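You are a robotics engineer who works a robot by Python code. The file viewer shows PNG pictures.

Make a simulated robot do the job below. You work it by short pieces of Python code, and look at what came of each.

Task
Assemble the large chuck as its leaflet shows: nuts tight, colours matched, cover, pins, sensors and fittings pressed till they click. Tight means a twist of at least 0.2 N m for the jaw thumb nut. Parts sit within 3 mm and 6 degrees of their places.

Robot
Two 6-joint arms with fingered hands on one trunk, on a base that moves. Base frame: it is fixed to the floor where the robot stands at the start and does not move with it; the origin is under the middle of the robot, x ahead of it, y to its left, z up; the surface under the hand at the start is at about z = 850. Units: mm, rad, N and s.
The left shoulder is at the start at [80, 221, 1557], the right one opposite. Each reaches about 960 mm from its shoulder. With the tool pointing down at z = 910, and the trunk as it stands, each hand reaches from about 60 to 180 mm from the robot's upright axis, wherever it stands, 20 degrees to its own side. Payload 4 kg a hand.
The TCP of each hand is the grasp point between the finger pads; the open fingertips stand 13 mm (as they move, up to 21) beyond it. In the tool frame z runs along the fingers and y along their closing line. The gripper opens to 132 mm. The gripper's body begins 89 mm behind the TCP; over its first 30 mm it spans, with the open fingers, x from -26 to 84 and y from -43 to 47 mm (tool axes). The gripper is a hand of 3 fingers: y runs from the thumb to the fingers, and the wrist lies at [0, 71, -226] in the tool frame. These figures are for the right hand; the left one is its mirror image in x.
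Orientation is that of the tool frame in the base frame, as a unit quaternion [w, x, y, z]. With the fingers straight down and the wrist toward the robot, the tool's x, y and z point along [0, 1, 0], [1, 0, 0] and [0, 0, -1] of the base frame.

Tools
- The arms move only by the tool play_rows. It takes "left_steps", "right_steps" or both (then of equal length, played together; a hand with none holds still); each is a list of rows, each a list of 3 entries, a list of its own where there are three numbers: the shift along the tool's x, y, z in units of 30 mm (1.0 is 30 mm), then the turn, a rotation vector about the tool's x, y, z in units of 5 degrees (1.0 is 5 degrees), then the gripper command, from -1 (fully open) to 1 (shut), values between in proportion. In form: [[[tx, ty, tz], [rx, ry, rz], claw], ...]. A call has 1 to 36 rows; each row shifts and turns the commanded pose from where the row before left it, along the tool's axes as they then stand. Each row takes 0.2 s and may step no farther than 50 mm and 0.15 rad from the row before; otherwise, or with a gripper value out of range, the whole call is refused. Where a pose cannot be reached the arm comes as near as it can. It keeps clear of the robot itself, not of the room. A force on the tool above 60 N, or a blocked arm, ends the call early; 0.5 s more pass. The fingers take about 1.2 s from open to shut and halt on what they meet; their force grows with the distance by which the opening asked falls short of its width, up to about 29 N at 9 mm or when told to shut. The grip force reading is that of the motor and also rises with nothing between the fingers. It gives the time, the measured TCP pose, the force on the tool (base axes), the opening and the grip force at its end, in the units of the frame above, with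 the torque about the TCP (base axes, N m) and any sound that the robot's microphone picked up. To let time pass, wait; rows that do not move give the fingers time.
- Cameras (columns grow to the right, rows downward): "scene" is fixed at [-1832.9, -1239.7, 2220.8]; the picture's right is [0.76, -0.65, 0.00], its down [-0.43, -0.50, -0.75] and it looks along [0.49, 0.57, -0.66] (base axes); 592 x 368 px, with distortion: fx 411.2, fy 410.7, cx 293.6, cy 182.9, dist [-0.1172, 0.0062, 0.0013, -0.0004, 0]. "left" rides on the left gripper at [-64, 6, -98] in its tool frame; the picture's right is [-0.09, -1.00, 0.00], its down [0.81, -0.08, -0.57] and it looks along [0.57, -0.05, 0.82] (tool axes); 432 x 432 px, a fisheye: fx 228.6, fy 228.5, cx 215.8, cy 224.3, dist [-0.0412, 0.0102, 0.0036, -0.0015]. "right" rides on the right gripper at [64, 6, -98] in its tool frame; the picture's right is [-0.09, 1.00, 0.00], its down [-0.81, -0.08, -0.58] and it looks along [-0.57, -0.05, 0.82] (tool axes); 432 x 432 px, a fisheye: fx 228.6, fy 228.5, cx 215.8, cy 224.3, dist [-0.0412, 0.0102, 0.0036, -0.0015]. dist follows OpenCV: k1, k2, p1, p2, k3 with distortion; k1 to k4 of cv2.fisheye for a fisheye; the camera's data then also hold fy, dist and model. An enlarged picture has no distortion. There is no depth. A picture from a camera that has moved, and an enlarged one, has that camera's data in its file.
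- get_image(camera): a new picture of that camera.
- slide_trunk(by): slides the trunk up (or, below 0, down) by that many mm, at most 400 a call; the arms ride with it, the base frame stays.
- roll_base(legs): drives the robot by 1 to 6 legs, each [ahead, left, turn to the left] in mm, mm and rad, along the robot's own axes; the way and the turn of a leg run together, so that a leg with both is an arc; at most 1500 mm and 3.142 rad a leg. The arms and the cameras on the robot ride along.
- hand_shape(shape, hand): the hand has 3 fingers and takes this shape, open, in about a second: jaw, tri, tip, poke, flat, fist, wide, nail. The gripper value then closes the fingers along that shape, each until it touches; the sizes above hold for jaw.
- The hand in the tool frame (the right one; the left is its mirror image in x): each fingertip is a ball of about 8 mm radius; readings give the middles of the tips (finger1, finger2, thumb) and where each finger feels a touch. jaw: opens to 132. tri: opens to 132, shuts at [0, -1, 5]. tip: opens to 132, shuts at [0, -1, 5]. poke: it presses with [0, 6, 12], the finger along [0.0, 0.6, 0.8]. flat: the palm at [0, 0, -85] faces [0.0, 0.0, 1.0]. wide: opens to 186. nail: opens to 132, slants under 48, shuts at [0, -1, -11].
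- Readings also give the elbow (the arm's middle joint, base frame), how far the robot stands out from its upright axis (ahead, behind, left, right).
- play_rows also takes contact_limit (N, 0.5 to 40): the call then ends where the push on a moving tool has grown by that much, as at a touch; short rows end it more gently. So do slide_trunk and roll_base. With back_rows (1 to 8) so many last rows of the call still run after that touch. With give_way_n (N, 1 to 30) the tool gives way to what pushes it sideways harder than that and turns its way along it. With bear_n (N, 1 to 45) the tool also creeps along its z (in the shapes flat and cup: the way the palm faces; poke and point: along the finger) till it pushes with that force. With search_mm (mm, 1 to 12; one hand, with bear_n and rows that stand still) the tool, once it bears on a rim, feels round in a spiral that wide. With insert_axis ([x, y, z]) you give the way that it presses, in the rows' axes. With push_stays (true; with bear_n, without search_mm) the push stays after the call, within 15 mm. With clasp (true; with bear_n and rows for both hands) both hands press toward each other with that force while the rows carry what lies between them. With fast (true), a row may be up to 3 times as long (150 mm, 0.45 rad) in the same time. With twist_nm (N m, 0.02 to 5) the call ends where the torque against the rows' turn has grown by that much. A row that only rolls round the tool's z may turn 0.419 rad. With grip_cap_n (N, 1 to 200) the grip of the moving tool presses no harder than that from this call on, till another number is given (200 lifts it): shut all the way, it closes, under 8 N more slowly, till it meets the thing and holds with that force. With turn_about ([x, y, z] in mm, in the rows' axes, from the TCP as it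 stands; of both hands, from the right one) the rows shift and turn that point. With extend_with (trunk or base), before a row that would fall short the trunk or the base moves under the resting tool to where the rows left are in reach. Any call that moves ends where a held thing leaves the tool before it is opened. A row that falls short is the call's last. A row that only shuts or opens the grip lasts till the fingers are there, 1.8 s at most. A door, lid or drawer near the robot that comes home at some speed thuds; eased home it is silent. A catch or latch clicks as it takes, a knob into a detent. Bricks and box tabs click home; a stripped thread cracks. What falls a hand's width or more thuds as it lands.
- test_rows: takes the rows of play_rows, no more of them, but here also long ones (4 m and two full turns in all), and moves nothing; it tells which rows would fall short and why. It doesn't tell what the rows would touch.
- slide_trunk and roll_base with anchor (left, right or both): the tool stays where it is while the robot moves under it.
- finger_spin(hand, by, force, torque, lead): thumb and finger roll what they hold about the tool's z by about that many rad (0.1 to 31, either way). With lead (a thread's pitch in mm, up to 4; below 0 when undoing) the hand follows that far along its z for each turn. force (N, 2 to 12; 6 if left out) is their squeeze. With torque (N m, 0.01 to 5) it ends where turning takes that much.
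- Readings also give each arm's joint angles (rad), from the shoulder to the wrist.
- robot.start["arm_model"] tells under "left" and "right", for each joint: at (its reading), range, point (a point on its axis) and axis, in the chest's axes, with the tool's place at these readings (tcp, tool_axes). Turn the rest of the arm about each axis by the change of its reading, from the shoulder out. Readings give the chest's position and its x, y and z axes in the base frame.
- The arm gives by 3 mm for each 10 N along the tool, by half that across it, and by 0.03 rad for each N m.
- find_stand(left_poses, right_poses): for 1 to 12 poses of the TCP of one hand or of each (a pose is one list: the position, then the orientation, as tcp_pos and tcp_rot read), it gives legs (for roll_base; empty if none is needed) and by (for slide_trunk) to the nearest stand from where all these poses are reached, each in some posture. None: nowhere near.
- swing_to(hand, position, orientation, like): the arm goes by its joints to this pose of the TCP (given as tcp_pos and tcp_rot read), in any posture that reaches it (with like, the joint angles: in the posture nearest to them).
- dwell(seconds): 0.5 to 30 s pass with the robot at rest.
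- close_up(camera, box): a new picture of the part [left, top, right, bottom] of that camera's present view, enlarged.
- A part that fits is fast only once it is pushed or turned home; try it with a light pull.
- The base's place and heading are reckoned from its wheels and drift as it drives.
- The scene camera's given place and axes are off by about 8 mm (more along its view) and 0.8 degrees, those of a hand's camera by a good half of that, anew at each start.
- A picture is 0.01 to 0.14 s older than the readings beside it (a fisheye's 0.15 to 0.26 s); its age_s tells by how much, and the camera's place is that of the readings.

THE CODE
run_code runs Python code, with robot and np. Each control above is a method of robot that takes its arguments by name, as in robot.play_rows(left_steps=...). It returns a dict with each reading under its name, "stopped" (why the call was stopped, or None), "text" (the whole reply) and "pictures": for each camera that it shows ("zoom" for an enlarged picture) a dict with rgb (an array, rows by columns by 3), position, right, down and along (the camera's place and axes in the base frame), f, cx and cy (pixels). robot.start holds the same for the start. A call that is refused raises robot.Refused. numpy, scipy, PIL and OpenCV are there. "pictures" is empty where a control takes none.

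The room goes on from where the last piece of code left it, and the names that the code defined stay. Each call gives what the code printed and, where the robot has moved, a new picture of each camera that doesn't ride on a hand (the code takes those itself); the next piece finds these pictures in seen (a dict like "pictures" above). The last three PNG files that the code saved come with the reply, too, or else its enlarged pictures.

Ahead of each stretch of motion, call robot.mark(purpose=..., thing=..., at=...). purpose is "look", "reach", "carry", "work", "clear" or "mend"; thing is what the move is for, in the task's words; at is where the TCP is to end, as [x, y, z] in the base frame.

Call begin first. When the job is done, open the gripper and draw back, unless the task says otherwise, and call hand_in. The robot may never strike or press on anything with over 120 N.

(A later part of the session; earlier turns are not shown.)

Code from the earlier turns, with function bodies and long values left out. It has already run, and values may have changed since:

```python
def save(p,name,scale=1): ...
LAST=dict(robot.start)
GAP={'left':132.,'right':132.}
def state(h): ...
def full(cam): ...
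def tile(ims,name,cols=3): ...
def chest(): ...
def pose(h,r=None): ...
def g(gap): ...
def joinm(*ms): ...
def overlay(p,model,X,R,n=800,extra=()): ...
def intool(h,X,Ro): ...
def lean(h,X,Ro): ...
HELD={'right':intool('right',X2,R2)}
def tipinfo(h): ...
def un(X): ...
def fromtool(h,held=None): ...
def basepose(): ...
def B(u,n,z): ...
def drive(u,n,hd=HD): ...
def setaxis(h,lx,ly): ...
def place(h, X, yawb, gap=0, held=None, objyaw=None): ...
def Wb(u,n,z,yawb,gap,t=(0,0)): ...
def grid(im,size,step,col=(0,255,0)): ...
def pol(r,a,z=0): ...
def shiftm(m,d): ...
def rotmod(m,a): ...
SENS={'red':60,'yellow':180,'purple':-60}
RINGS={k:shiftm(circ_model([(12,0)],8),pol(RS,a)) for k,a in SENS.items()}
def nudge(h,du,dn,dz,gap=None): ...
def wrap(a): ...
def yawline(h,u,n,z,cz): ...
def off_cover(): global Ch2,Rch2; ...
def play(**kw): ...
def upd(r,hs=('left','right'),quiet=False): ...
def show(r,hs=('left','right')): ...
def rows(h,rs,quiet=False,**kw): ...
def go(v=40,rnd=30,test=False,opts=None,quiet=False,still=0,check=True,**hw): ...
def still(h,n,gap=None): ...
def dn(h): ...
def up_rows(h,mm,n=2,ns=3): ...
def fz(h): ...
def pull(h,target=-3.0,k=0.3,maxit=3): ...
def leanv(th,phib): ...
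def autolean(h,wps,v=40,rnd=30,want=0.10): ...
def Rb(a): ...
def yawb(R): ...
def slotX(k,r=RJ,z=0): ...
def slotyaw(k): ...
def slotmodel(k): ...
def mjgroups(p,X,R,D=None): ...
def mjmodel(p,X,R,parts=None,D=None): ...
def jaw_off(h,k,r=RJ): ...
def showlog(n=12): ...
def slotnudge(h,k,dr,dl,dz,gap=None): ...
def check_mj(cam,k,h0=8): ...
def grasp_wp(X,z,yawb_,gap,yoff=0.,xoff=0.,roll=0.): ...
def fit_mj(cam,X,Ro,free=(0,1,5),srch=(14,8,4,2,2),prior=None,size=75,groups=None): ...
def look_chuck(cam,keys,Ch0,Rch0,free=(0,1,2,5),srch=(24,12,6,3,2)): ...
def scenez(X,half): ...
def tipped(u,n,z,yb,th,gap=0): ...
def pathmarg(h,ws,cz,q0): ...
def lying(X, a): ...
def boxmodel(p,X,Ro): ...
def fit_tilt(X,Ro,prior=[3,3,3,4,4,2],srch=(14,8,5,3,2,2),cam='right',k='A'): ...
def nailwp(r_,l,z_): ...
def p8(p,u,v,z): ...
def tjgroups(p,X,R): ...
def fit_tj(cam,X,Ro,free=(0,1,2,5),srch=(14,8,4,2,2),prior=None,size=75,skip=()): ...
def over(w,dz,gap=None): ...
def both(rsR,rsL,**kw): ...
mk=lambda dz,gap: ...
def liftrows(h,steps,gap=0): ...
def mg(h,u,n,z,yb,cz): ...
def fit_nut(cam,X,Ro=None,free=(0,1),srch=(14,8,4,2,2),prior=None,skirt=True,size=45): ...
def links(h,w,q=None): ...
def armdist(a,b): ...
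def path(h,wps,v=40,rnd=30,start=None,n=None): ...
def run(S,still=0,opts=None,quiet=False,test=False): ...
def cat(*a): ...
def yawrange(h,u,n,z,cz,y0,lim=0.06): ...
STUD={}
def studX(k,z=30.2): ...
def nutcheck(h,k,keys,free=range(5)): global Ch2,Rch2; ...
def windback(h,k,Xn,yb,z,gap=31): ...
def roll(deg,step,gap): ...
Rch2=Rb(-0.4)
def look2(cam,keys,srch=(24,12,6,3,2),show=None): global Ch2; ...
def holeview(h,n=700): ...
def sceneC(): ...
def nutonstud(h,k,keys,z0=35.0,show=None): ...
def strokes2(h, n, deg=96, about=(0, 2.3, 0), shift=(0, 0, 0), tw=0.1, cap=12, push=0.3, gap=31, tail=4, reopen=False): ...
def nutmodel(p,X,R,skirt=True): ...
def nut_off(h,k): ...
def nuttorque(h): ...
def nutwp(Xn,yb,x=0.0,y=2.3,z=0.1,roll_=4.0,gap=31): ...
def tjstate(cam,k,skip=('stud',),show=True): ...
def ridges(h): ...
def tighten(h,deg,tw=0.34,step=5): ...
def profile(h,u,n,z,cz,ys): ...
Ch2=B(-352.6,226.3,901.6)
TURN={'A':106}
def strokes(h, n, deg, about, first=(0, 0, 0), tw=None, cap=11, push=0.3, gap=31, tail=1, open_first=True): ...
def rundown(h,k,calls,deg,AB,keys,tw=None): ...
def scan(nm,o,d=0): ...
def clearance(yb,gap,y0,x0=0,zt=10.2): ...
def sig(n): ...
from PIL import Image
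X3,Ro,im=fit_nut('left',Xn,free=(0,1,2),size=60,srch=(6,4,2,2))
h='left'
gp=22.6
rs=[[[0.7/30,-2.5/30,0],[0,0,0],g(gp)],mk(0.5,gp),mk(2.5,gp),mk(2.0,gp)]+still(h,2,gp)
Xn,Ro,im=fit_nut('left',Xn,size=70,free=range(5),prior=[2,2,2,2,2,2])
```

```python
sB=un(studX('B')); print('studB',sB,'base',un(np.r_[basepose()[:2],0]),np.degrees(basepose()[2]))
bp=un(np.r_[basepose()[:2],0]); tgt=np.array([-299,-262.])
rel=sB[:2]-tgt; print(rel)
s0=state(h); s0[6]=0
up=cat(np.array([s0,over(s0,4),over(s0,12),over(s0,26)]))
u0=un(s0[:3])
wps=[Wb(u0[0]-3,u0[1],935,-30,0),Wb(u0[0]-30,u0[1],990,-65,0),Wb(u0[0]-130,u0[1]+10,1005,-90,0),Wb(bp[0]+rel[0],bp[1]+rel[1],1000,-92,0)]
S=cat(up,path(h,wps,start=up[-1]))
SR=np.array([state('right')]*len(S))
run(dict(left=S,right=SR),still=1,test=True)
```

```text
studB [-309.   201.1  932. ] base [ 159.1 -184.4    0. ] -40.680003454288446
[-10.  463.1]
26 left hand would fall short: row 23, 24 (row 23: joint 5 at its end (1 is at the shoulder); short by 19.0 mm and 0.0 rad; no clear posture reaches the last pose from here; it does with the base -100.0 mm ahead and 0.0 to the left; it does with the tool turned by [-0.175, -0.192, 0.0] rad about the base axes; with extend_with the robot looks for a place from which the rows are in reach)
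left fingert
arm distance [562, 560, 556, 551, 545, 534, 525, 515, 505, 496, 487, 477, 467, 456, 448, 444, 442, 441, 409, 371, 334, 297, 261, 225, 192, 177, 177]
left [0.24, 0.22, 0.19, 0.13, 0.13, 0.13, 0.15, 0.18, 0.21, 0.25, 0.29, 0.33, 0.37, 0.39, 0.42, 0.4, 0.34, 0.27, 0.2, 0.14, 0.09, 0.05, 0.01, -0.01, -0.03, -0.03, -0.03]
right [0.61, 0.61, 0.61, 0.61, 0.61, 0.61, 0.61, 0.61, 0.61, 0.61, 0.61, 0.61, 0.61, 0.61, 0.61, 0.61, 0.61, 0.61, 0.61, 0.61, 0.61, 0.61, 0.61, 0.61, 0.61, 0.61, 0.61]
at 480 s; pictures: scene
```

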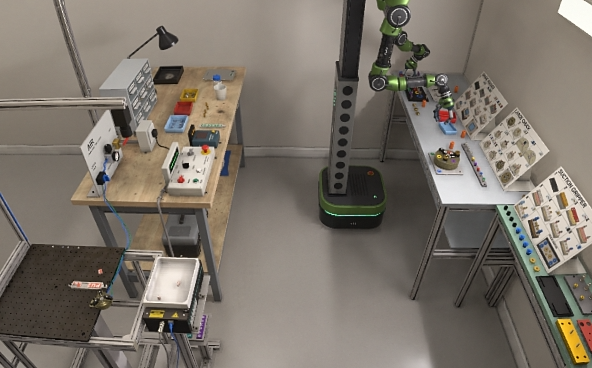

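```python
wps=[Wb(u0[0]-3,u0[1],935,-30,0),Wb(u0[0]-30,u0[1],985,-65,0),Wb(u0[0]-130,u0[1]+10,995,-90,0),Wb(bp[0]+rel[0]+35,bp[1]+rel[1],985,-97,0)]
S=cat(up,path(h,wps,start=up[-1]))
SR=np.array([state('right')]*len(S))
run(dict(left=S,right=SR),still=1,test=True)
cz=chest()[0][2]; print(cz)
for yb in (-85,-90,-95,-190,-200,-205):
    print(yb,[round(mg('left',bp[0]+rel[0],bp[1]+rel[1],z,yb,cz),2) for z in (937,950,985)])
```

```text
25 every row is in reach
left fingertips at the last pose, as now bent (base frame): [[309.0, -39.0, 981.0], [326.0, -57.0, 981.0], [342.0, -25.0, 982.0]]
right fingertips at the last pose, as now bent (base frame): [[81.0, -223.0, 992.0], [105.0, -222.0, 991.0], [93.0, -273.0, 993.0]]
arm distance [562, 560, 556, 551, 545, 534, 525, 515, 505, 496, 486, 477, 467, 456, 447, 443, 442, 441, 406, 368, 330, 293, 257, 222, 206, 206]
left [0.24, 0.22, 0.19, 0.13, 0.13, 0.13, 0.15, 0.18, 0.21, 0.25, 0.3, 0.34, 0.38, 0.41, 0.44, 0.42, 0.37, 0.31, 0.25, 0.2, 0.15, 0.11, 0.09, 0.07, 0.06, 0.06]
right [0.61, 0.61, 0.61, 0.61, 0.61, 0.61, 0.61, 0.61, 0.61, 0.61, 0.61, 0.61, 0.61, 0.61, 0.61, 0.61, 0.61, 0.61, 0.61, 0.61, 0.61, 0.61, 0.61, 0.61, 0.61, 0.61]
1579.2
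-85 [0.08, 0.05, -0.05]
-90 [0.12, 0.08, -0.01]
-95 [0.15, 0.12, 0.03]
-190 [0.42, 0.4, 0.36]
-200 [0.17, 0.16, 0.13]
-205 [0.03, 0.03, 0.01]
at 480 s; pictures: scene
```

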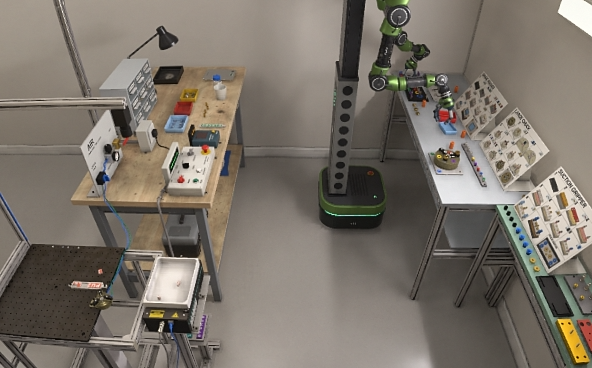

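```python
robot.mark(purpose='carry',thing='thumb nut',at=[float(x) for x in studX('B',45)])
r=run(dict(left=S),still=2)
T,R=pose(h); a=HELD[h][0]
Xn,Ro,im=fit_nut('left',T+R@a,R@HELD[h][1],size=60,free=range(5),prior=[2,2,2,2,2,2])
HELD[h]=lean(h,Xn,Ro); print(LAST[h+'_touch'])
Image.fromarray(im).save('a.png')
```

```text
t 486.0 stopped: None
  left unz [185.7 276.6 985.6] yawb -97.1 tilt [ 0.1 -0.1] F [-0.3  0.2 -0.4] M [0.0, 0.02, 0.03] gap 17.4 gf 5.5
     tips [[-11.5, 17.3, 5.0], [11.9, 16.9, 5.9], [-0.3, -18.2, 4.7]] touch [[-8.5, 11.9, 4.7], [9.3, 10.9, 4.8], [-0.2, -10.4, 4.2]]
     miss left [ 1.6 -2.1  0.6] [-0.1  0.1 -0.1]
nut left [183.2 275.9 984.1] tilt [-0.2 -1. ] (116, 164)
in tool [-0.44, 2.58, 1.48] axis lean deg (x,y) [-0.9  0.2]
[[-8.5, 11.9, 4.7], [9.3, 10.9, 4.8], [-0.2, -10.4, 4.2]]
at 486 s; pictures: scene, a.png
```

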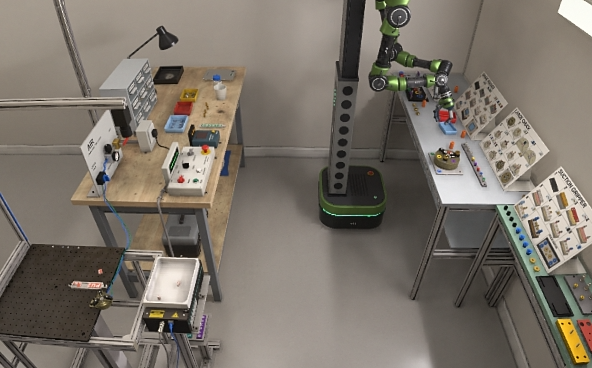

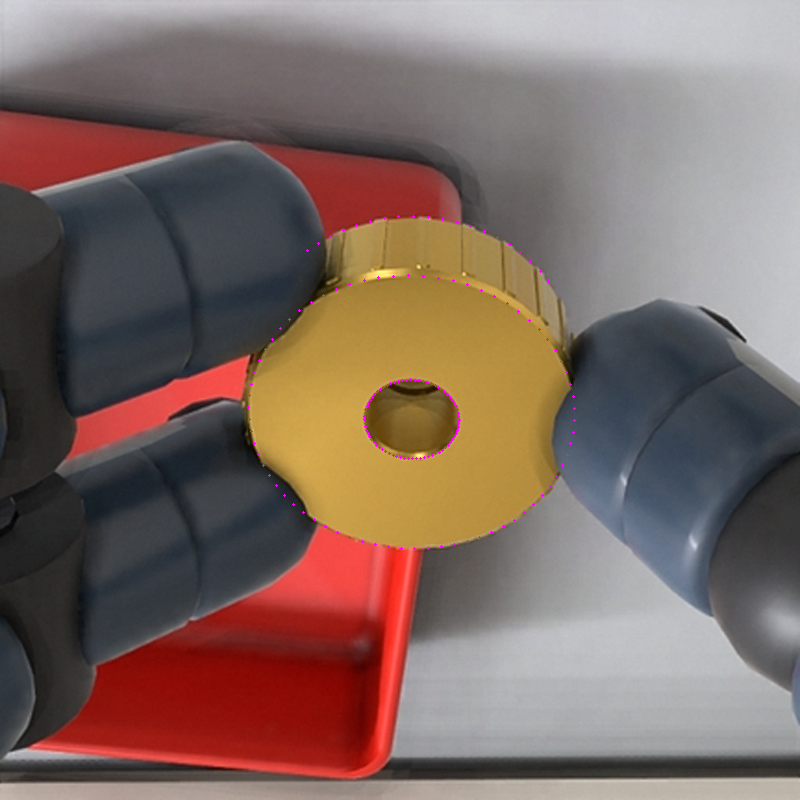

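```python
r=drive(-299,-262,-40.3)
save(full('left'),'a.png',2)
print(list(SENS) if isinstance(SENS,dict) else SENS, un(Ch2))
```

```text
[-73.67783298557846, -458.7360783413522, 0.006632311446285177]
t 489.5 stopped: None
  left unz [-280.8  194.9  986.6] yawb -97.1 tilt [ 0.2 -0.2] F [ 1.1 -0.  -1.2] M [-0.02, 0.01, -0.03] gap 17.4 gf 5.6
     tips [[-11.5, 17.3, 5.0], [11.9, 16.9, 5.9], [-0.3, -18.2, 4.7]] touch [[-8.0, 12.6, 4.4], [9.2, 11.2, 4.5], [0.1, -10.2, 4.2]]
  right unz [-594.8  150.2  997.3] yawb 129.8 tilt [ 0.2 -0.3] F [-0.1 -0.6 -0.5] M [-0.01, -0.02, -0.02] gap 32.0 gf 0.1
[-401.6  -60.    -0.7] [-304.1 -269.1    0. ] -40.56541189526228
['red', 'yellow', 'purple'] [-352.7  226.1  901.8]
at 489 s; pictures: scene, a.png
```

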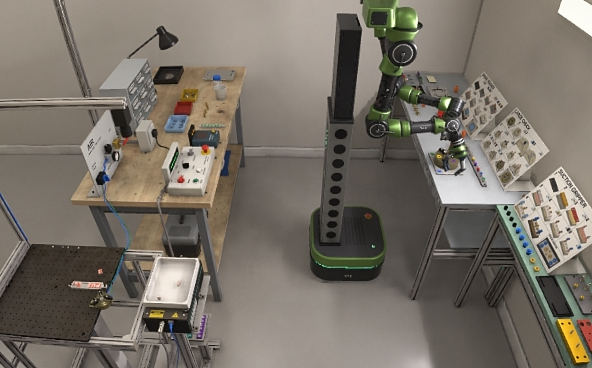

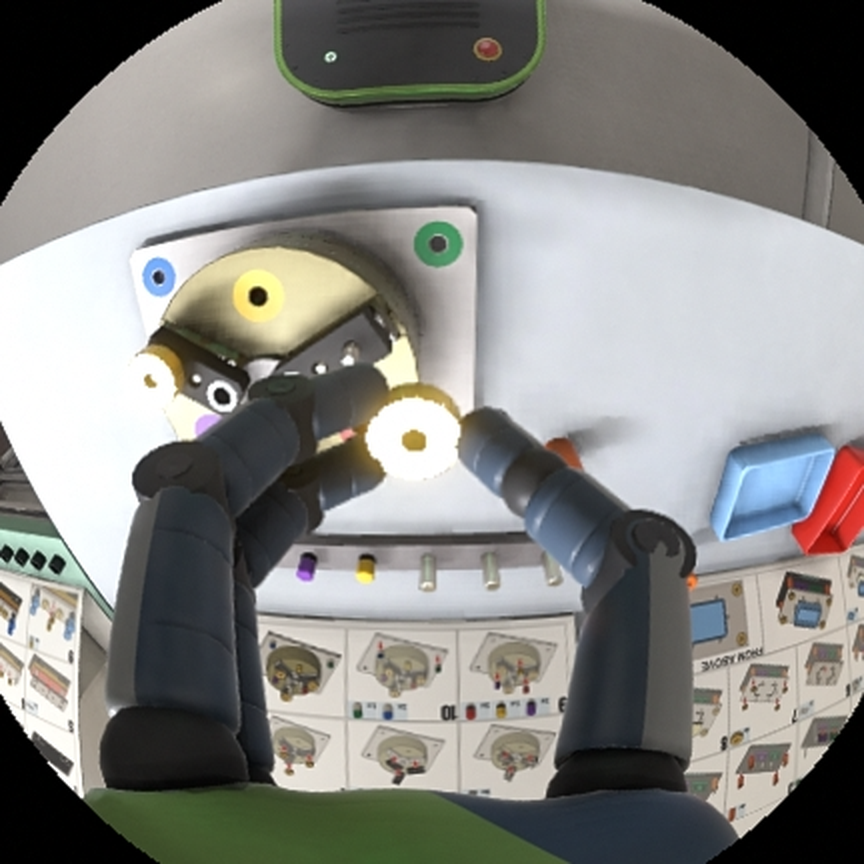

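```python
X,R,zs=look_chuck('left',['yellow','green','blue'],Ch2,Rch2,srch=(40,24,12,6,3,2))
m=joinm(*[RINGS[k] for k in ['yellow','green','blue']])
tile([overlay(z_,m,X,R,400) for z_ in zs],'a.png',3)
Xk,Rk=X,R
```

```text
chuck [-353.   225.3  906. ] rot -0.38 [0. 0.] (10, 405)
at 489 s; pictures: a.png
```

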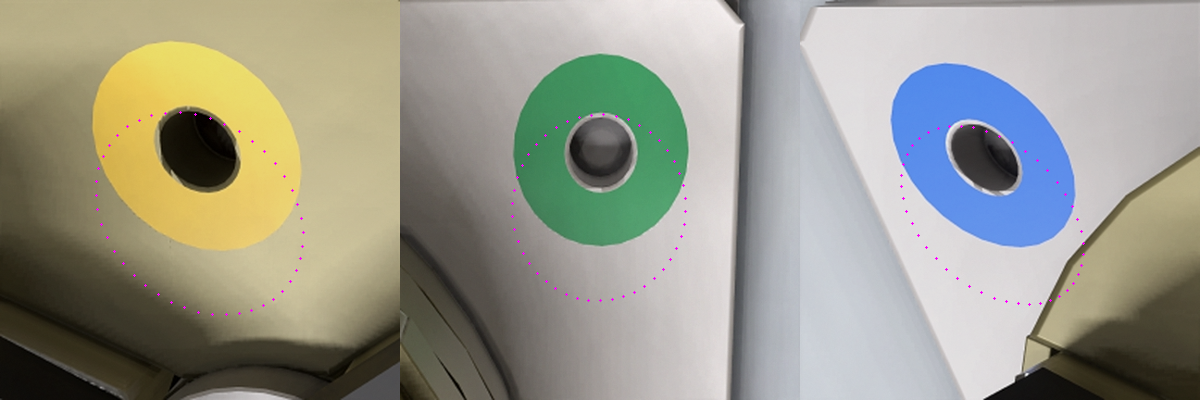

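```python
X,R,zs=look_chuck('left',['yellow','green','blue'],Ch2+B(-0.3,-8,0),Rch2,srch=(24,12,6,3,2))
X,R,zs=look_chuck('left',['yellow','green','blue'],X,R,srch=(6,3,2))
tile([overlay(z_,m,X,R,400) for z_ in zs],'a.png',3)
Xk,Rk=X,R
save(full('right'),'b.png',2)
```

```text
chuck [-352.7  218.1  903.3] rot -0.58 [0. 0.] (82, 405)
chuck [-352.7  218.1  903.3] rot -0.58 [0. 0.] (81, 405)
at 489 s; pictures: a.png, b.png
```

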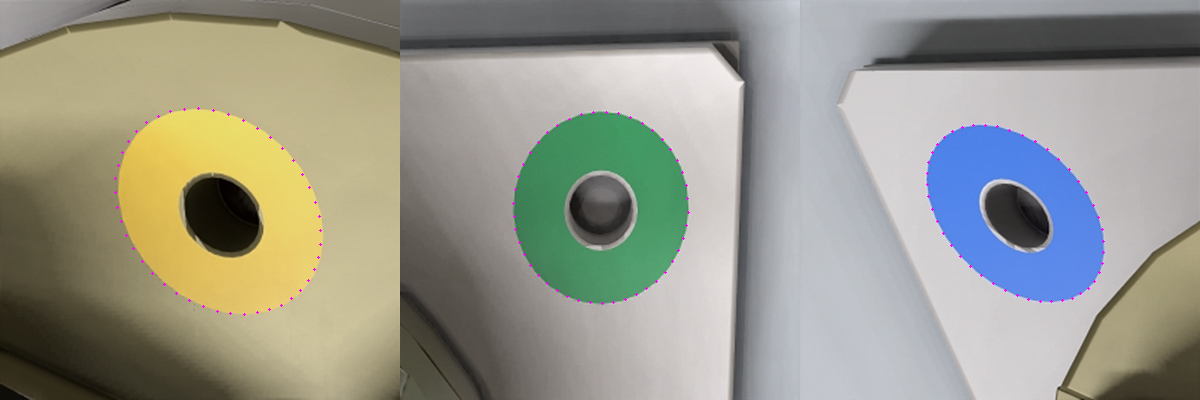

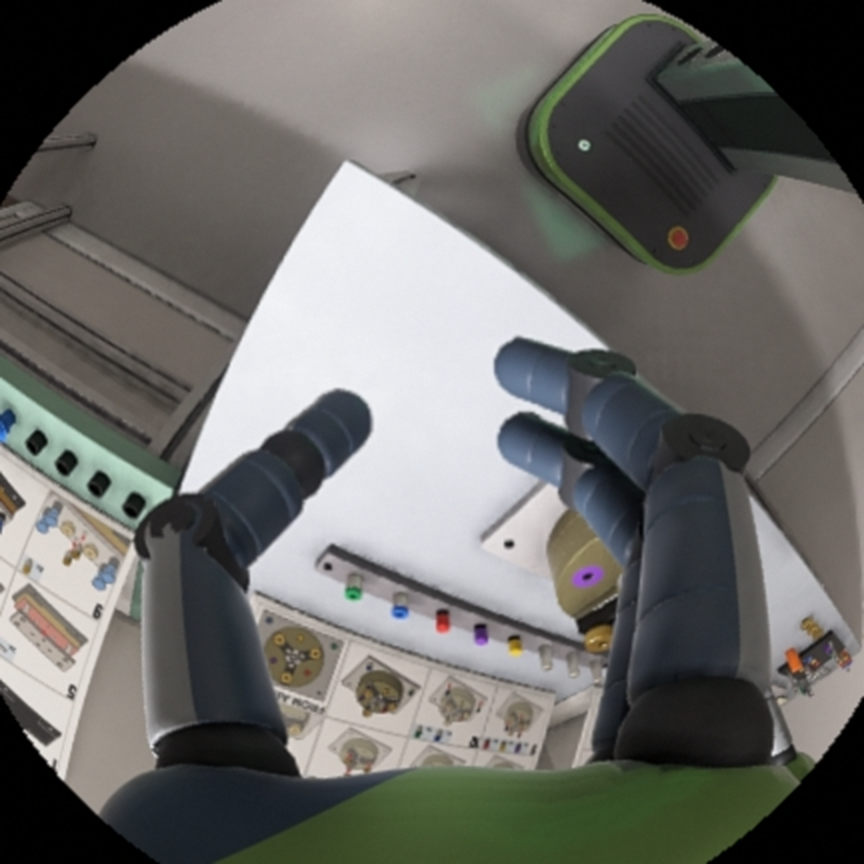

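```python
Ch2=Xk.copy(); Ch2[2]=902.3; Rch2=Rb(-0.5)
print(STUD, un(studX('B')))
w=place(h,studX('B',48.5),-92)
S=path(h,[over(w,12),w],v=25)
r=run(dict(left=S),still=3)
look2(h,['yellow','green','blue'],show='b.png')
T,R=pose(h)
Xn,Ro,im=fit_nut('left',T+R@HELD[h][0],R@HELD[h][1],size=60,free=range(5),prior=[2,2,2,2,2,2])
HELD[h]=lean(h,Xn,Ro); nut_off(h,'B')
Image.fromarray(im).save('a.png')
```

```text
{'A': array([49.6, -0.2, 30.2]), 'B': array([-25.3,  43.5,  30.2]), 'C': array([-25.2, -43.5,  30.2])} [-309.   193.2  932.5]
t 490.7 stopped: None
  left unz [-304.9  196.   951.3] yawb -92.0 tilt [0.2 0.6] F [ 0.   0.1 -0.6] M [0.01, 0.03, -0.02] gap 18.8 gf 5.5
     tips [[-11.5, 17.3, 5.0], [11.9, 16.9, 5.9], [0.4, -16.8, 3.7]] touch [[-8.1, 12.2, 5.2], [9.2, 12.1, 4.4], [0.1, -10.1, 4.0]]
     miss left [ 1.5  2.2 -0.9] [ 0.  -0.3 -0.2]
chuck [-351.9  219.6  902.3] (76, 405)
nut left [-308.1  195.4  950. ] tilt [-0.8 -0.6] (126, 164)
in tool [-0.42, 3.13, 1.4] axis lean deg (x,y) [-1.1  1. ]
nut bottom off stud top (u,n,z) [0.3 0.9 4.2] top above face 47.7 tilt [-0.8 -0.6]
at 491 s; pictures: scene, b.png, a.png
```

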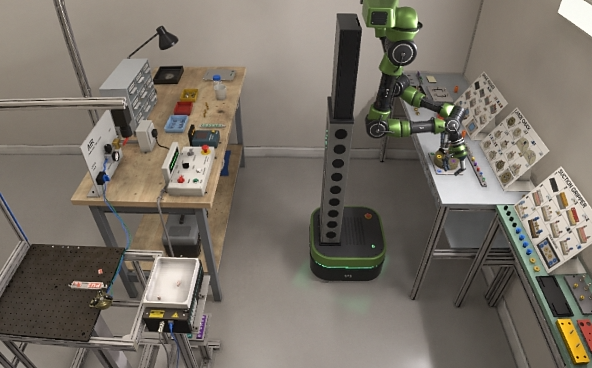

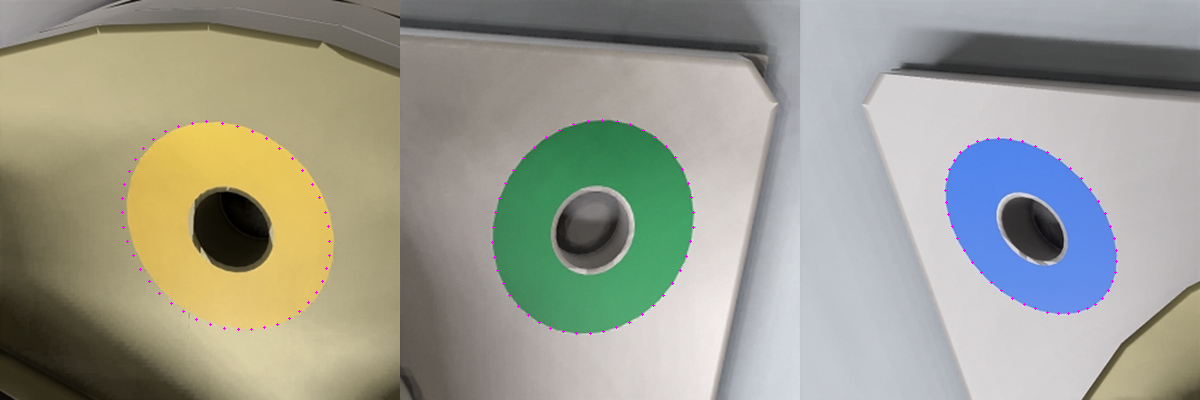

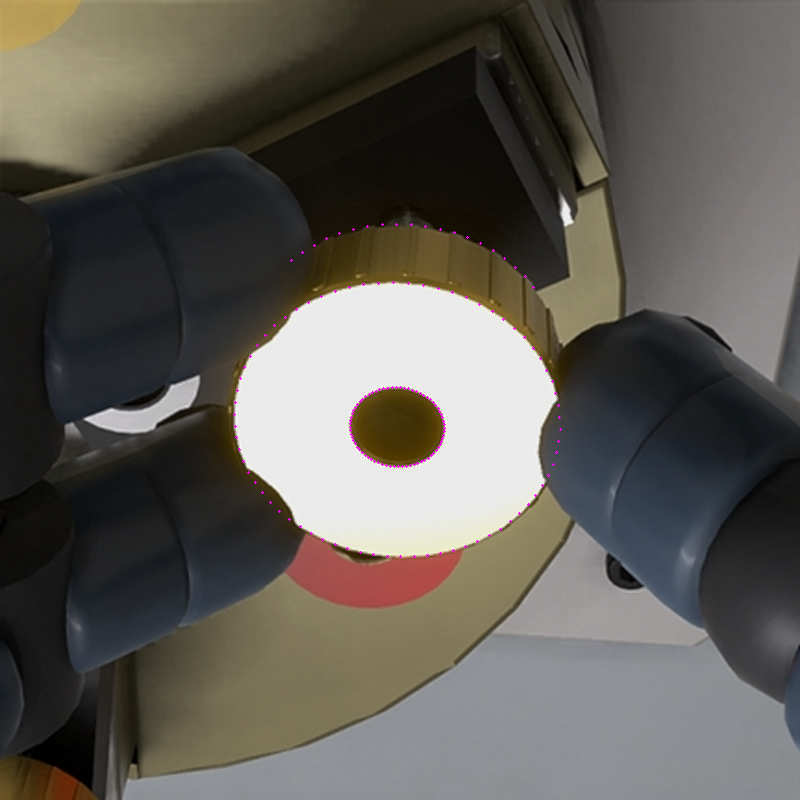

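```python
k='B'
w1=place(h,studX(k,45.3),-92); w2=place(h,studX(k,36.6),-92)
S=cat(path(h,[w1],n=2),path(h,[w2],start=w1,n=4))
r=run(dict(left=S),still=2,opts=dict(contact_limit=3))
im=nutonstud(h,k,['yellow','green','blue'],z0=state(h)[2]-Ch2[2]-1.4)
tipinfo(h)
Image.fromarray(im).save('a.png')
```

```text
t 492.5 stopped: None
  left unz [-305.9  194.1  940.7] yawb -92.1 tilt [0.1 1.6] F [1.1 0.2 0.3] M [0.0, -0.01, -0.05] gap 18.8 gf 6.1
     tips [[-11.5, 17.3, 5.0], [11.9, 16.9, 5.9], [0.4, -16.8, 3.7]] touch [[-8.1, 12.1, 4.6], [8.2, 12.2, 5.2], [0.4, -10.5, 4.5]]
     miss left [-0.8 -1.1  0.5] [-0.1  0.1  0.1]
chuck [-351.   218.8  902.5] (45, 405)
nut left [-308.5  193.4  939.8] tilt [-0.7 -1.1] (132, 164)
in tool [-0.61, 2.65, 0.96] axis lean deg (x,y) [-2.4  1.8]
nut bottom off stud top (u,n,z) [-1.1 -0.2 -6.1] top above face 37.4 tilt [-0.7 -1.1]
TCP above face 38.3 stud axis in tool [-0.2  1.4  0.9]
centres z [936.3 934.9 936.7]
  touch 0 [ -62.1 -362.7  936.5] dist 6.2 down -2 deg
  touch 1 [ -50.1 -373.7  935.6] dist 6.0 down -7 deg
  touch 2 [ -40.7 -351.6  936. ] dist 6.4 down 6 deg
at 493 s; pictures: scene, a.png
```

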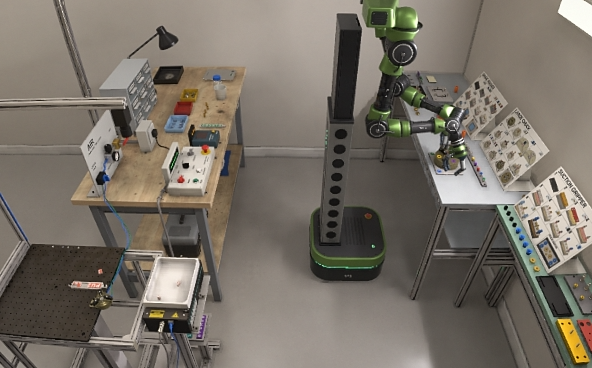

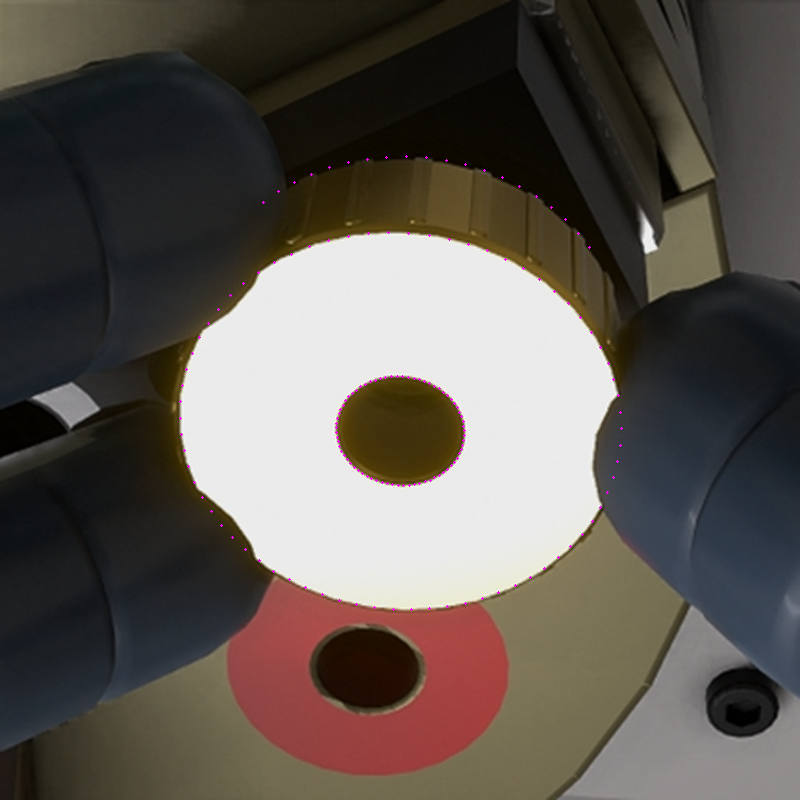

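```python
robot.mark(purpose='work',thing='thumb nut',at=[float(x) for x in studX(k,35)])
setaxis(h,-1.3,1.1)
Xt,_=fromtool(h); Xt=Xt+B(0.6,0.1,0)
s0=state(h); s0[6]=0
ybs=np.linspace(-92,-196,14)
S=np.array([s0]+[place(h,Xt-[0,0,0.6+0.5*i/13],yb) for i,yb in enumerate(ybs)])
run(dict(left=S),still=3,test=True)
r=run(dict(left=S),still=3,opts=dict(twist_nm=0.15)); TURN[k]=104
print(r.get('heard'))
im=nutonstud(h,k,['red','green'],z0=state(h)[2]-Ch2[2]-1.0,show='b.png')
Image.fromarray(im).save('a.png')
```

```text
17 every row is in reach
left fingertips at the last pose, as now bent (base frame): [[-47.0, -342.0, 936.0], [-67.0, -355.0, 935.0], [-38.0, -377.0, 936.0]]
left [0.12, 0.12, 0.18, 0.25, 0.33, 0.4, 0.48, 0.56, 0.65, 0.73, 0.81, 0.77, 0.61, 0.44, 0.25, 0.25, 0.25, 0.25]
t 496.8 stopped: None
  left unz [-309.6  196.9  940.5] yawb -196.0 tilt [ 1.4 -0.6] F [1.7 0.4 1.3] M [0.01, -0.05, 0.02] gap 18.9 gf 6.0
     tips [[-11.5, 17.3, 5.0], [12.0, 15.7, 5.7], [0.4, -16.8, 3.7]] touch [[-8.3, 12.5, 4.6], [7.6, 11.3, 4.1], [0.6, -10.4, 3.7]]
     miss left [-0.4  1.   0.9] [ 0.  -0.2 -0.1]
None
chuck [-351.2  219.2  902.8] (67, 180)
nut left [-308.2  194.4  939.8] tilt [ 0.1 -0.1] (112, 164)
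in tool [-0.67, 2.81, 0.83] axis lean deg (x,y) [-1.4  0.9]
nut bottom off stud top (u,n,z) [-0.7  0.1 -6.5] top above face 37.0 tilt [ 0.1 -0.1]
TCP above face 37.8 stud axis in tool [-1.3  3.1  0.8]
at 497 s; pictures: scene, b.png, a.png
```

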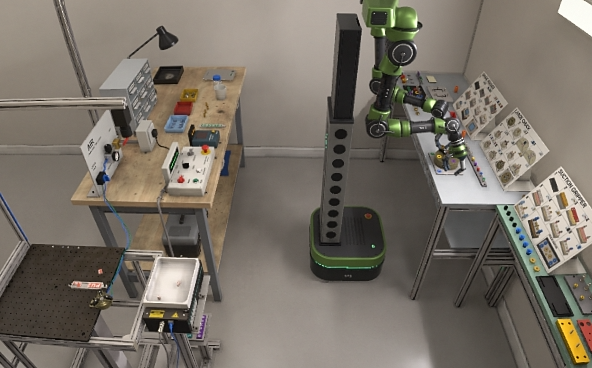

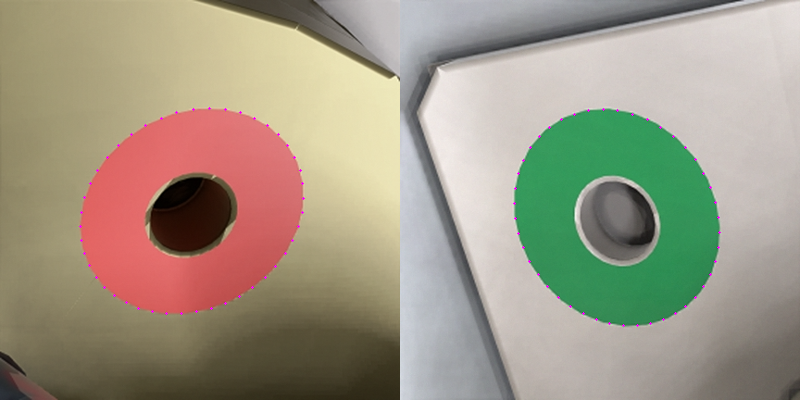

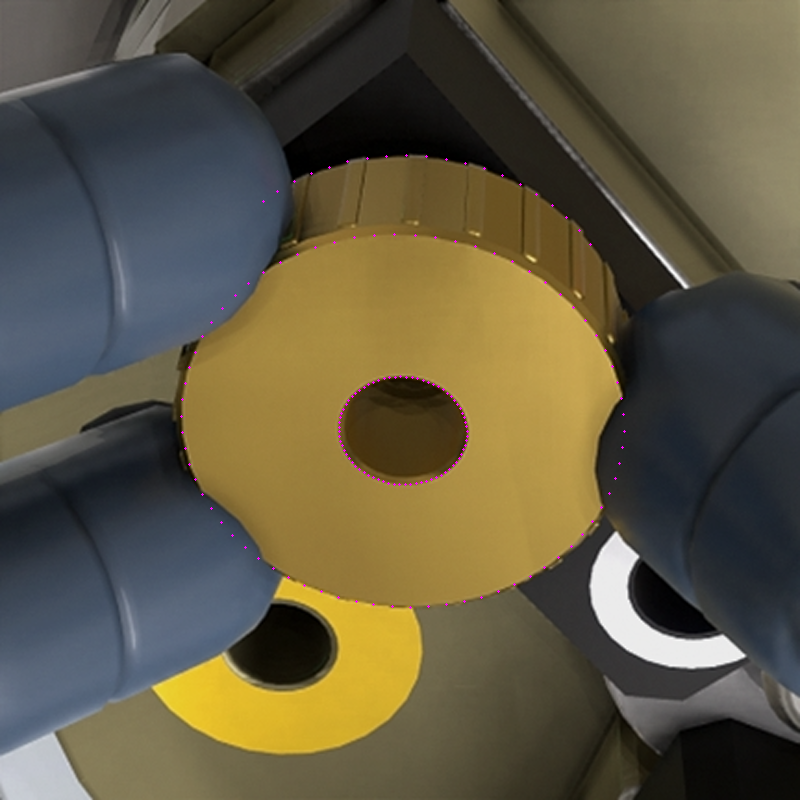

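```python
s0=state(h); so=s0.copy(); so[6]=31
Xs=studX(k,37.0)+B(-0.4,0.1,0)
w=nutwp(Xs,-198,x=-0.5,y=2.4,z=-1.0,roll_=0,gap=31)
mid=(so+w)/2
S=np.array([s0,so,so,mid,w])
r=run(dict(left=S),still=2)
im=nutonstud(h,k,['red','green'],z0=37)
tipinfo(h); print(ridges(h))
Image.fromarray(im).save('a.png')
```

```text
t 498.9 stopped: None
  left unz [-308.4  196.9  937.6] yawb -197.9 tilt [0.1 0.2] F [ 0.2  0.3 -0.2] M [0.0, -0.02, 0.02] gap 30.3 gf 0.0
     miss left [ 0.7  0.3 -1.2] [0.1 0.1 0.2]
chuck [-350.7  220.7  902.4] (44, 180)
nut left [-306.9  196.1  939.7] tilt [ 0.5 -0.1] (127, 164)
in tool [-1.26, 1.19, -2.1] axis lean deg (x,y) [-0.3  0.4]
nut bottom off stud top (u,n,z) [-0.   0.3 -6.2] top above face 37.3 tilt [ 0.5 -0.1]
TCP above face 35.2 stud axis in tool [-1.1  1.4 -2.1]
centres z [933.  931.  933.4]
  ridge phase 6.2 (of 15), strength 0.48
6.2078680377538875
at 499 s; pictures: scene, a.png
```

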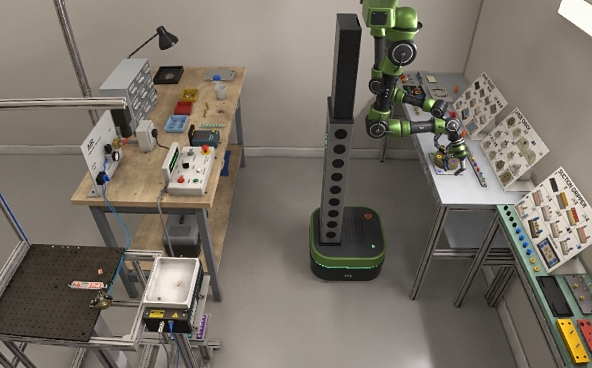

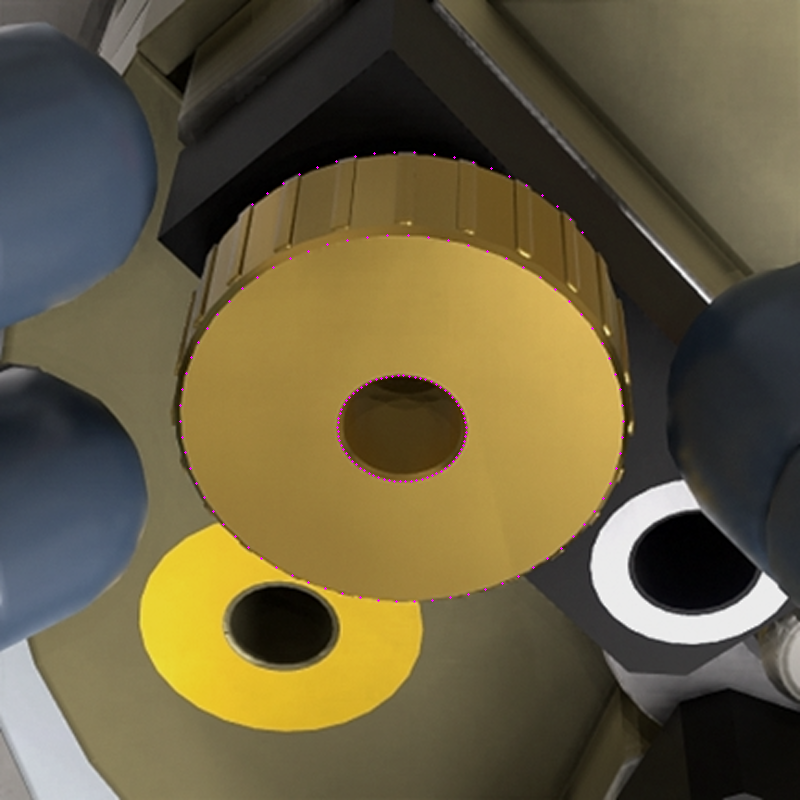

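```python
AB=(0.15,1.85,0)
r=strokes(h,2,108,AB,first=(-0.7,-1.1,-0.4)); TURN[k]+=216
im=nutonstud(h,k,['red','green'],z0=36.5); tipinfo(h)
Image.fromarray(im).save('a.png')
```

```text
t 509.3 stopped: None
  left unz [-306.9  197.2  938.1] yawb -198.1 tilt [0.1 0.1] F [ 0.2 -1.2  0.4] M [0.04, 0.0, 0.04] gap 18.5 gf 11.1
     tips [[-12.1, 16.8, 4.6], [11.4, 16.1, 4.4], [0.1, -16.4, 3.0]] touch [[-8.4, 12.4, 4.9], [9.1, 10.9, 4.7], [0.7, -9.3, 2.8]]
36 rows, took 10.4 s None
chuck [-349.3  219.9  901.8] (40, 180)
nut left [-304.8  194.9  939.1] tilt [ 0.1 -0.5] (122, 164)
in tool [-1.24, 2.86, -0.92] axis lean deg (x,y) [0.1 0.7]
nut bottom off stud top (u,n,z) [ 0.7  0.  -6.2] top above face 37.3 tilt [ 0.1 -0.5]
TCP above face 36.4 stud axis in tool [-0.6  2.5 -0.9]
centres z [933.6 933.8 935.1]
  touch 0 [ -45.6 -346.9  933.3] dist 5.8 down 3 deg
  touch 1 [ -59.7 -357.4  933.5] dist 5.7 down 3 deg
  touch 2 [ -41.8 -370.1  935.3] dist 7.1 down -2 deg
at 509 s; pictures: scene, a.png
```

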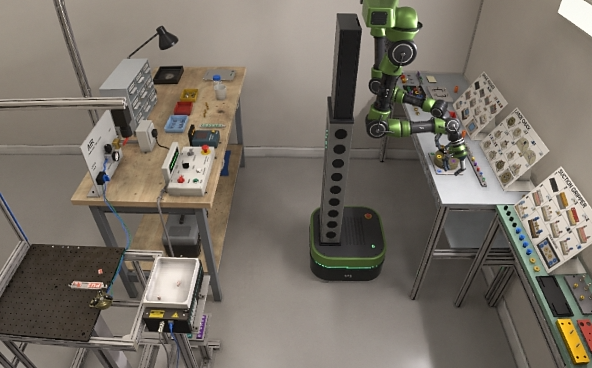

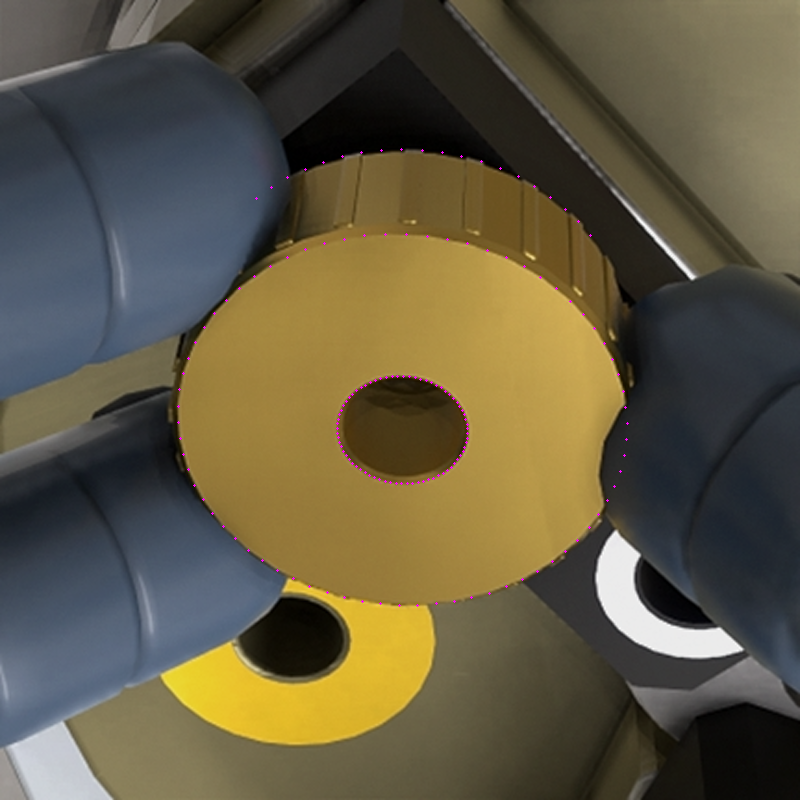

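```python
r=rundown(h,k,2,108,AB,None)
im=nutonstud(h,k,['red','green'],z0=36.0); tipinfo(h)
Image.fromarray(im).save('a.png')
```

```text
t 520.1 stopped: None
  left unz [-308.6  196.4  937.6] yawb -198.1 tilt [0.4 0.3] F [ 0.9 -1.9  0.4] M [0.02, 0.01, 0.04] gap 19.9 gf 11.1
     tips [[-12.4, 15.9, 5.6], [11.4, 16.1, 4.4], [0.1, -16.4, 3.0]] touch [[-8.1, 11.6, 4.8], [7.3, 11.2, 5.2], [-0.1, -11.8, 2.8]]
36 rows, took 10.8 s None
t 531.2 stopped: None
  left unz [-308.5  197.3  938.2] yawb -198.2 tilt [0.3 0.1] F [ 0.8 -0.7 -0.5] M [0.03, -0.04, 0.03] gap 17.1 gf 10.5
     tips [[-12.4, 15.9, 5.6], [11.4, 16.1, 4.4], [-0.3, -16.6, 4.1]] touch [[-9.5, 12.3, 4.7], [9.1, 11.5, 5.5], [0.3, -10.5, 4.4]]
36 rows, took 11.1 s None
turned 752
chuck [-350.   219.7  902.6] (50, 180)
nut left [-306.8  195.1  937.9] tilt [ 0. -0.] (123, 164)
in tool [-0.91, 2.59, 0.33] axis lean deg (x,y) [-0.1  0.3]
nut bottom off stud top (u,n,z) [-0.6  0.3 -8.2] top above face 35.3 tilt [ 0. -0.]
TCP above face 35.6 stud axis in tool [-1.4  3.1  0.3]
centres z [932.7 933.9 934.1]
  touch 0 [ -45.6 -347.7  933.6] dist 4.7 down -11 deg
  touch 1 [ -61.  -358.2  932.8] dist 5.3 down 12 deg
  touch 2 [ -41.9 -372.2  933.8] dist 6.1 down 3 deg
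at 531 s; pictures: scene, a.png
```

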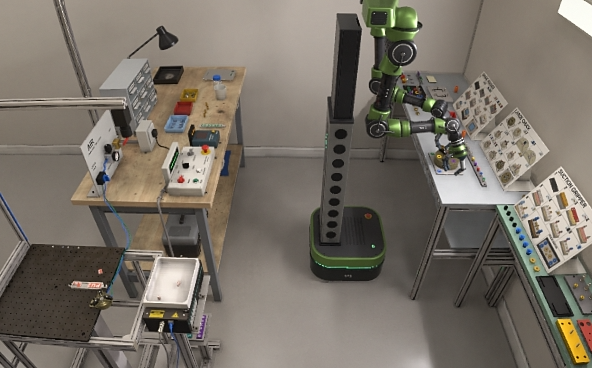

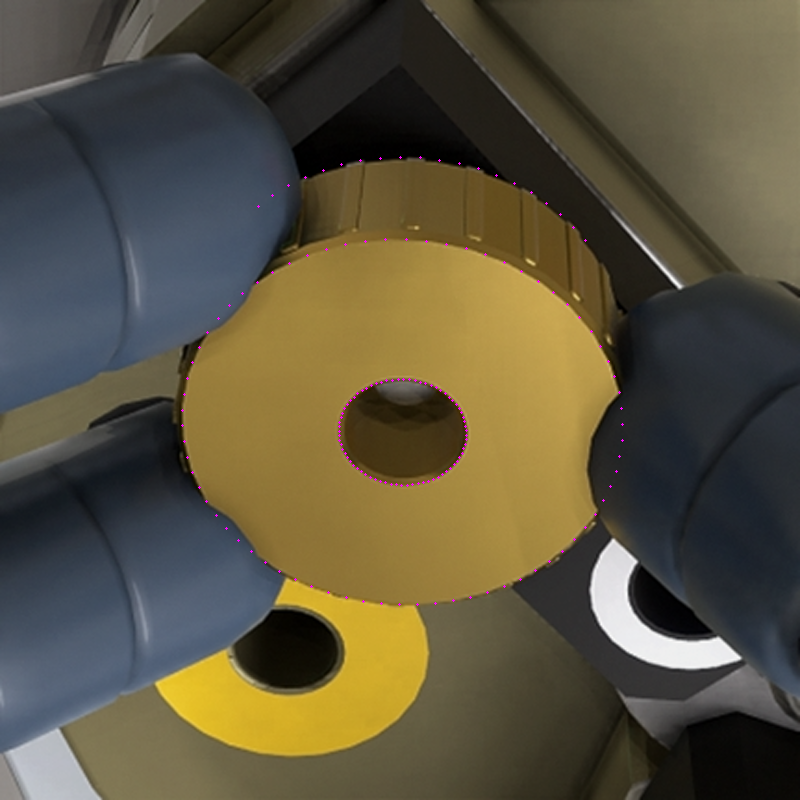

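```python
r=strokes(h,2,108,AB,first=(-0.5,0.1,0)); TURN[k]+=216
if not r['stopped'] and np.linalg.norm(LAST[h+'_wrist_force'])<3.5: r=rundown(h,k,1,108,AB,None,tw=0.12)
im=nutonstud(h,k,['red','green'],z0=35.0); tipinfo(h)
Image.fromarray(im).save('a.png')
```

```text
t 542.1 stopped: None
  left unz [-307.3  198.4  939.3] yawb -197.8 tilt [ 0.2 -0.1] F [-0.6 -1.7 -0.4] M [0.02, 0.05, 0.03] gap 17.0 gf 11.5
     tips [[-12.4, 15.9, 5.6], [11.4, 16.1, 4.4], [-0.3, -16.6, 4.1]] touch [[-9.0, 11.0, 4.7], [9.4, 12.5, 4.7], [0.0, -11.0, 4.0]]
36 rows, took 10.9 s None
t 553.4 stopped: None
  left unz [-305.8  198.3  939.7] yawb -198.0 tilt [0.1 0.2] F [ 0.3  0.2 -0.4] M [0.06, 0.02, 0.03] gap 18.3 gf 8.4
     tips [[-12.4, 15.9, 5.6], [12.2, 16.6, 4.4], [-0.3, -16.6, 4.1]] touch [[-7.8, 11.6, 5.5], [9.3, 11.8, 5.2], [-0.6, -11.4, 4.5]]
36 rows, took 11.3 s None
turned 1184
chuck [-348.9  219.8  903.6] (45, 180)
nut left [-304.9  196.   938.2] tilt [0.6 1. ] (106, 164)
in tool [-0.15, 2.47, 1.42] axis lean deg (x,y) [-0.7 -0.5]
nut bottom off stud top (u,n,z) [ 0.1  0.8 -8.9] top above face 34.6 tilt [0.6 1. ]
TCP above face 36.0 stud axis in tool [0.4 3.4 1.4]
centres z [934.1 935.4 935.5]
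  touch 0 [ -44.2 -347.7  934.2] dist 6.3 down -1 deg
  touch 1 [ -58.8 -356.6  934.5] dist 5.7 down 8 deg
  touch 2 [ -38.1 -371.1  935.1] dist 5.2 down 4 deg
at 553 s; pictures: scene, a.png
```

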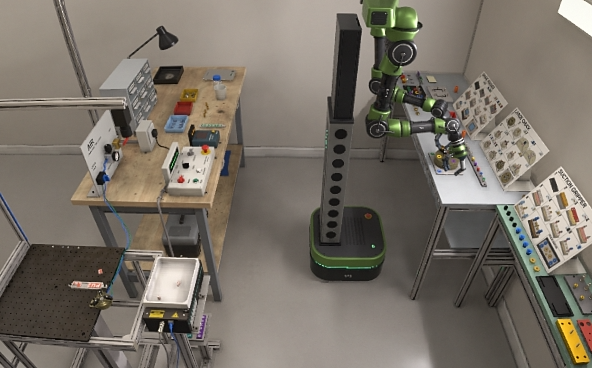

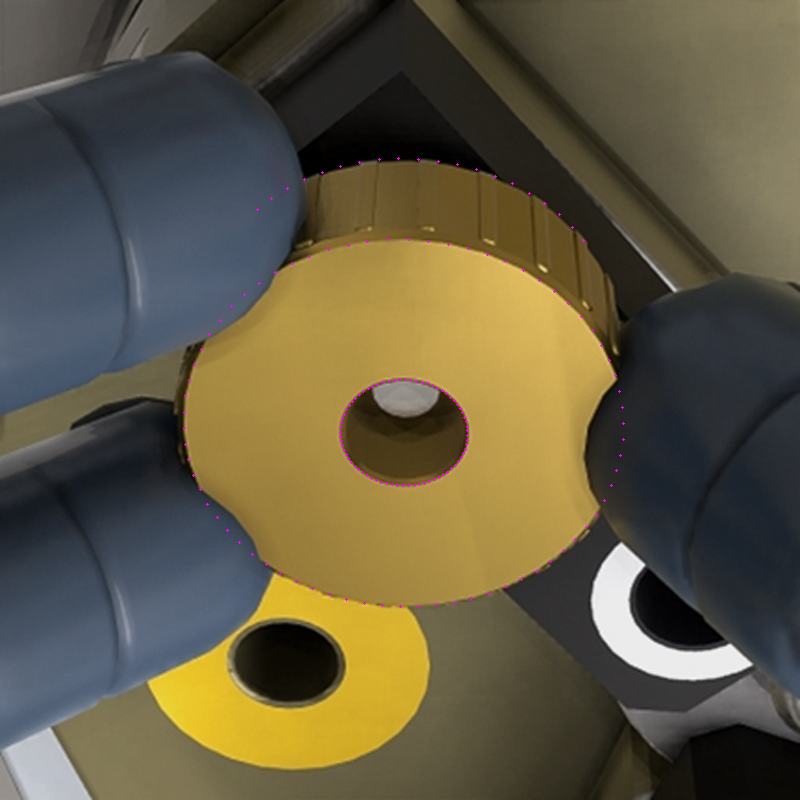

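```python
r=strokes(h,2,108,AB,first=(0.4,0.4,0.6),tw=0.10); TURN[k]+=216
im=nutonstud(h,k,['red','green'],z0=34.2); tipinfo(h)
Image.fromarray(im).save('a.png')
```

```text
t 564.4 stopped: None
  left unz [-308.4  197.4  938.5] yawb -198.2 tilt [0.1 0.2] F [ 2.  -1.3  1.4] M [0.04, -0.02, -0.02] gap 18.4 gf 8.2
     tips [[-12.4, 15.9, 5.6], [12.2, 16.6, 4.4], [-0.4, -16.4, 3.2]] touch [[-8.1, 11.3, 5.2], [9.1, 12.0, 4.5], [-0.1, -11.6, 3.3]]
36 rows, took 11.0 s None
chuck [-350.7  219.5  903.2] (66, 180)
nut left [-307.8  194.9  936.6] tilt [ 0.2 -0.1] (107, 164)
in tool [0.2, 2.54, 1.83] axis lean deg (x,y) [0.  0.4]
nut bottom off stud top (u,n,z) [ -0.8   0.3 -10. ] top above face 33.5 tilt [ 0.2 -0.1]
TCP above face 35.3 stud axis in tool [-0.5  3.1  1.8]
centres z [932.9 934.1 935.2]
  touch 0 [ -46.1 -349.2  933.3] dist 6.3 down -4 deg
  touch 1 [ -61.1 -357.7  934. ] dist 5.5 down 1 deg
  touch 2 [ -40.8 -372.9  935.1] dist 4.8 down 1 deg
at 564 s; pictures: scene, a.png
```

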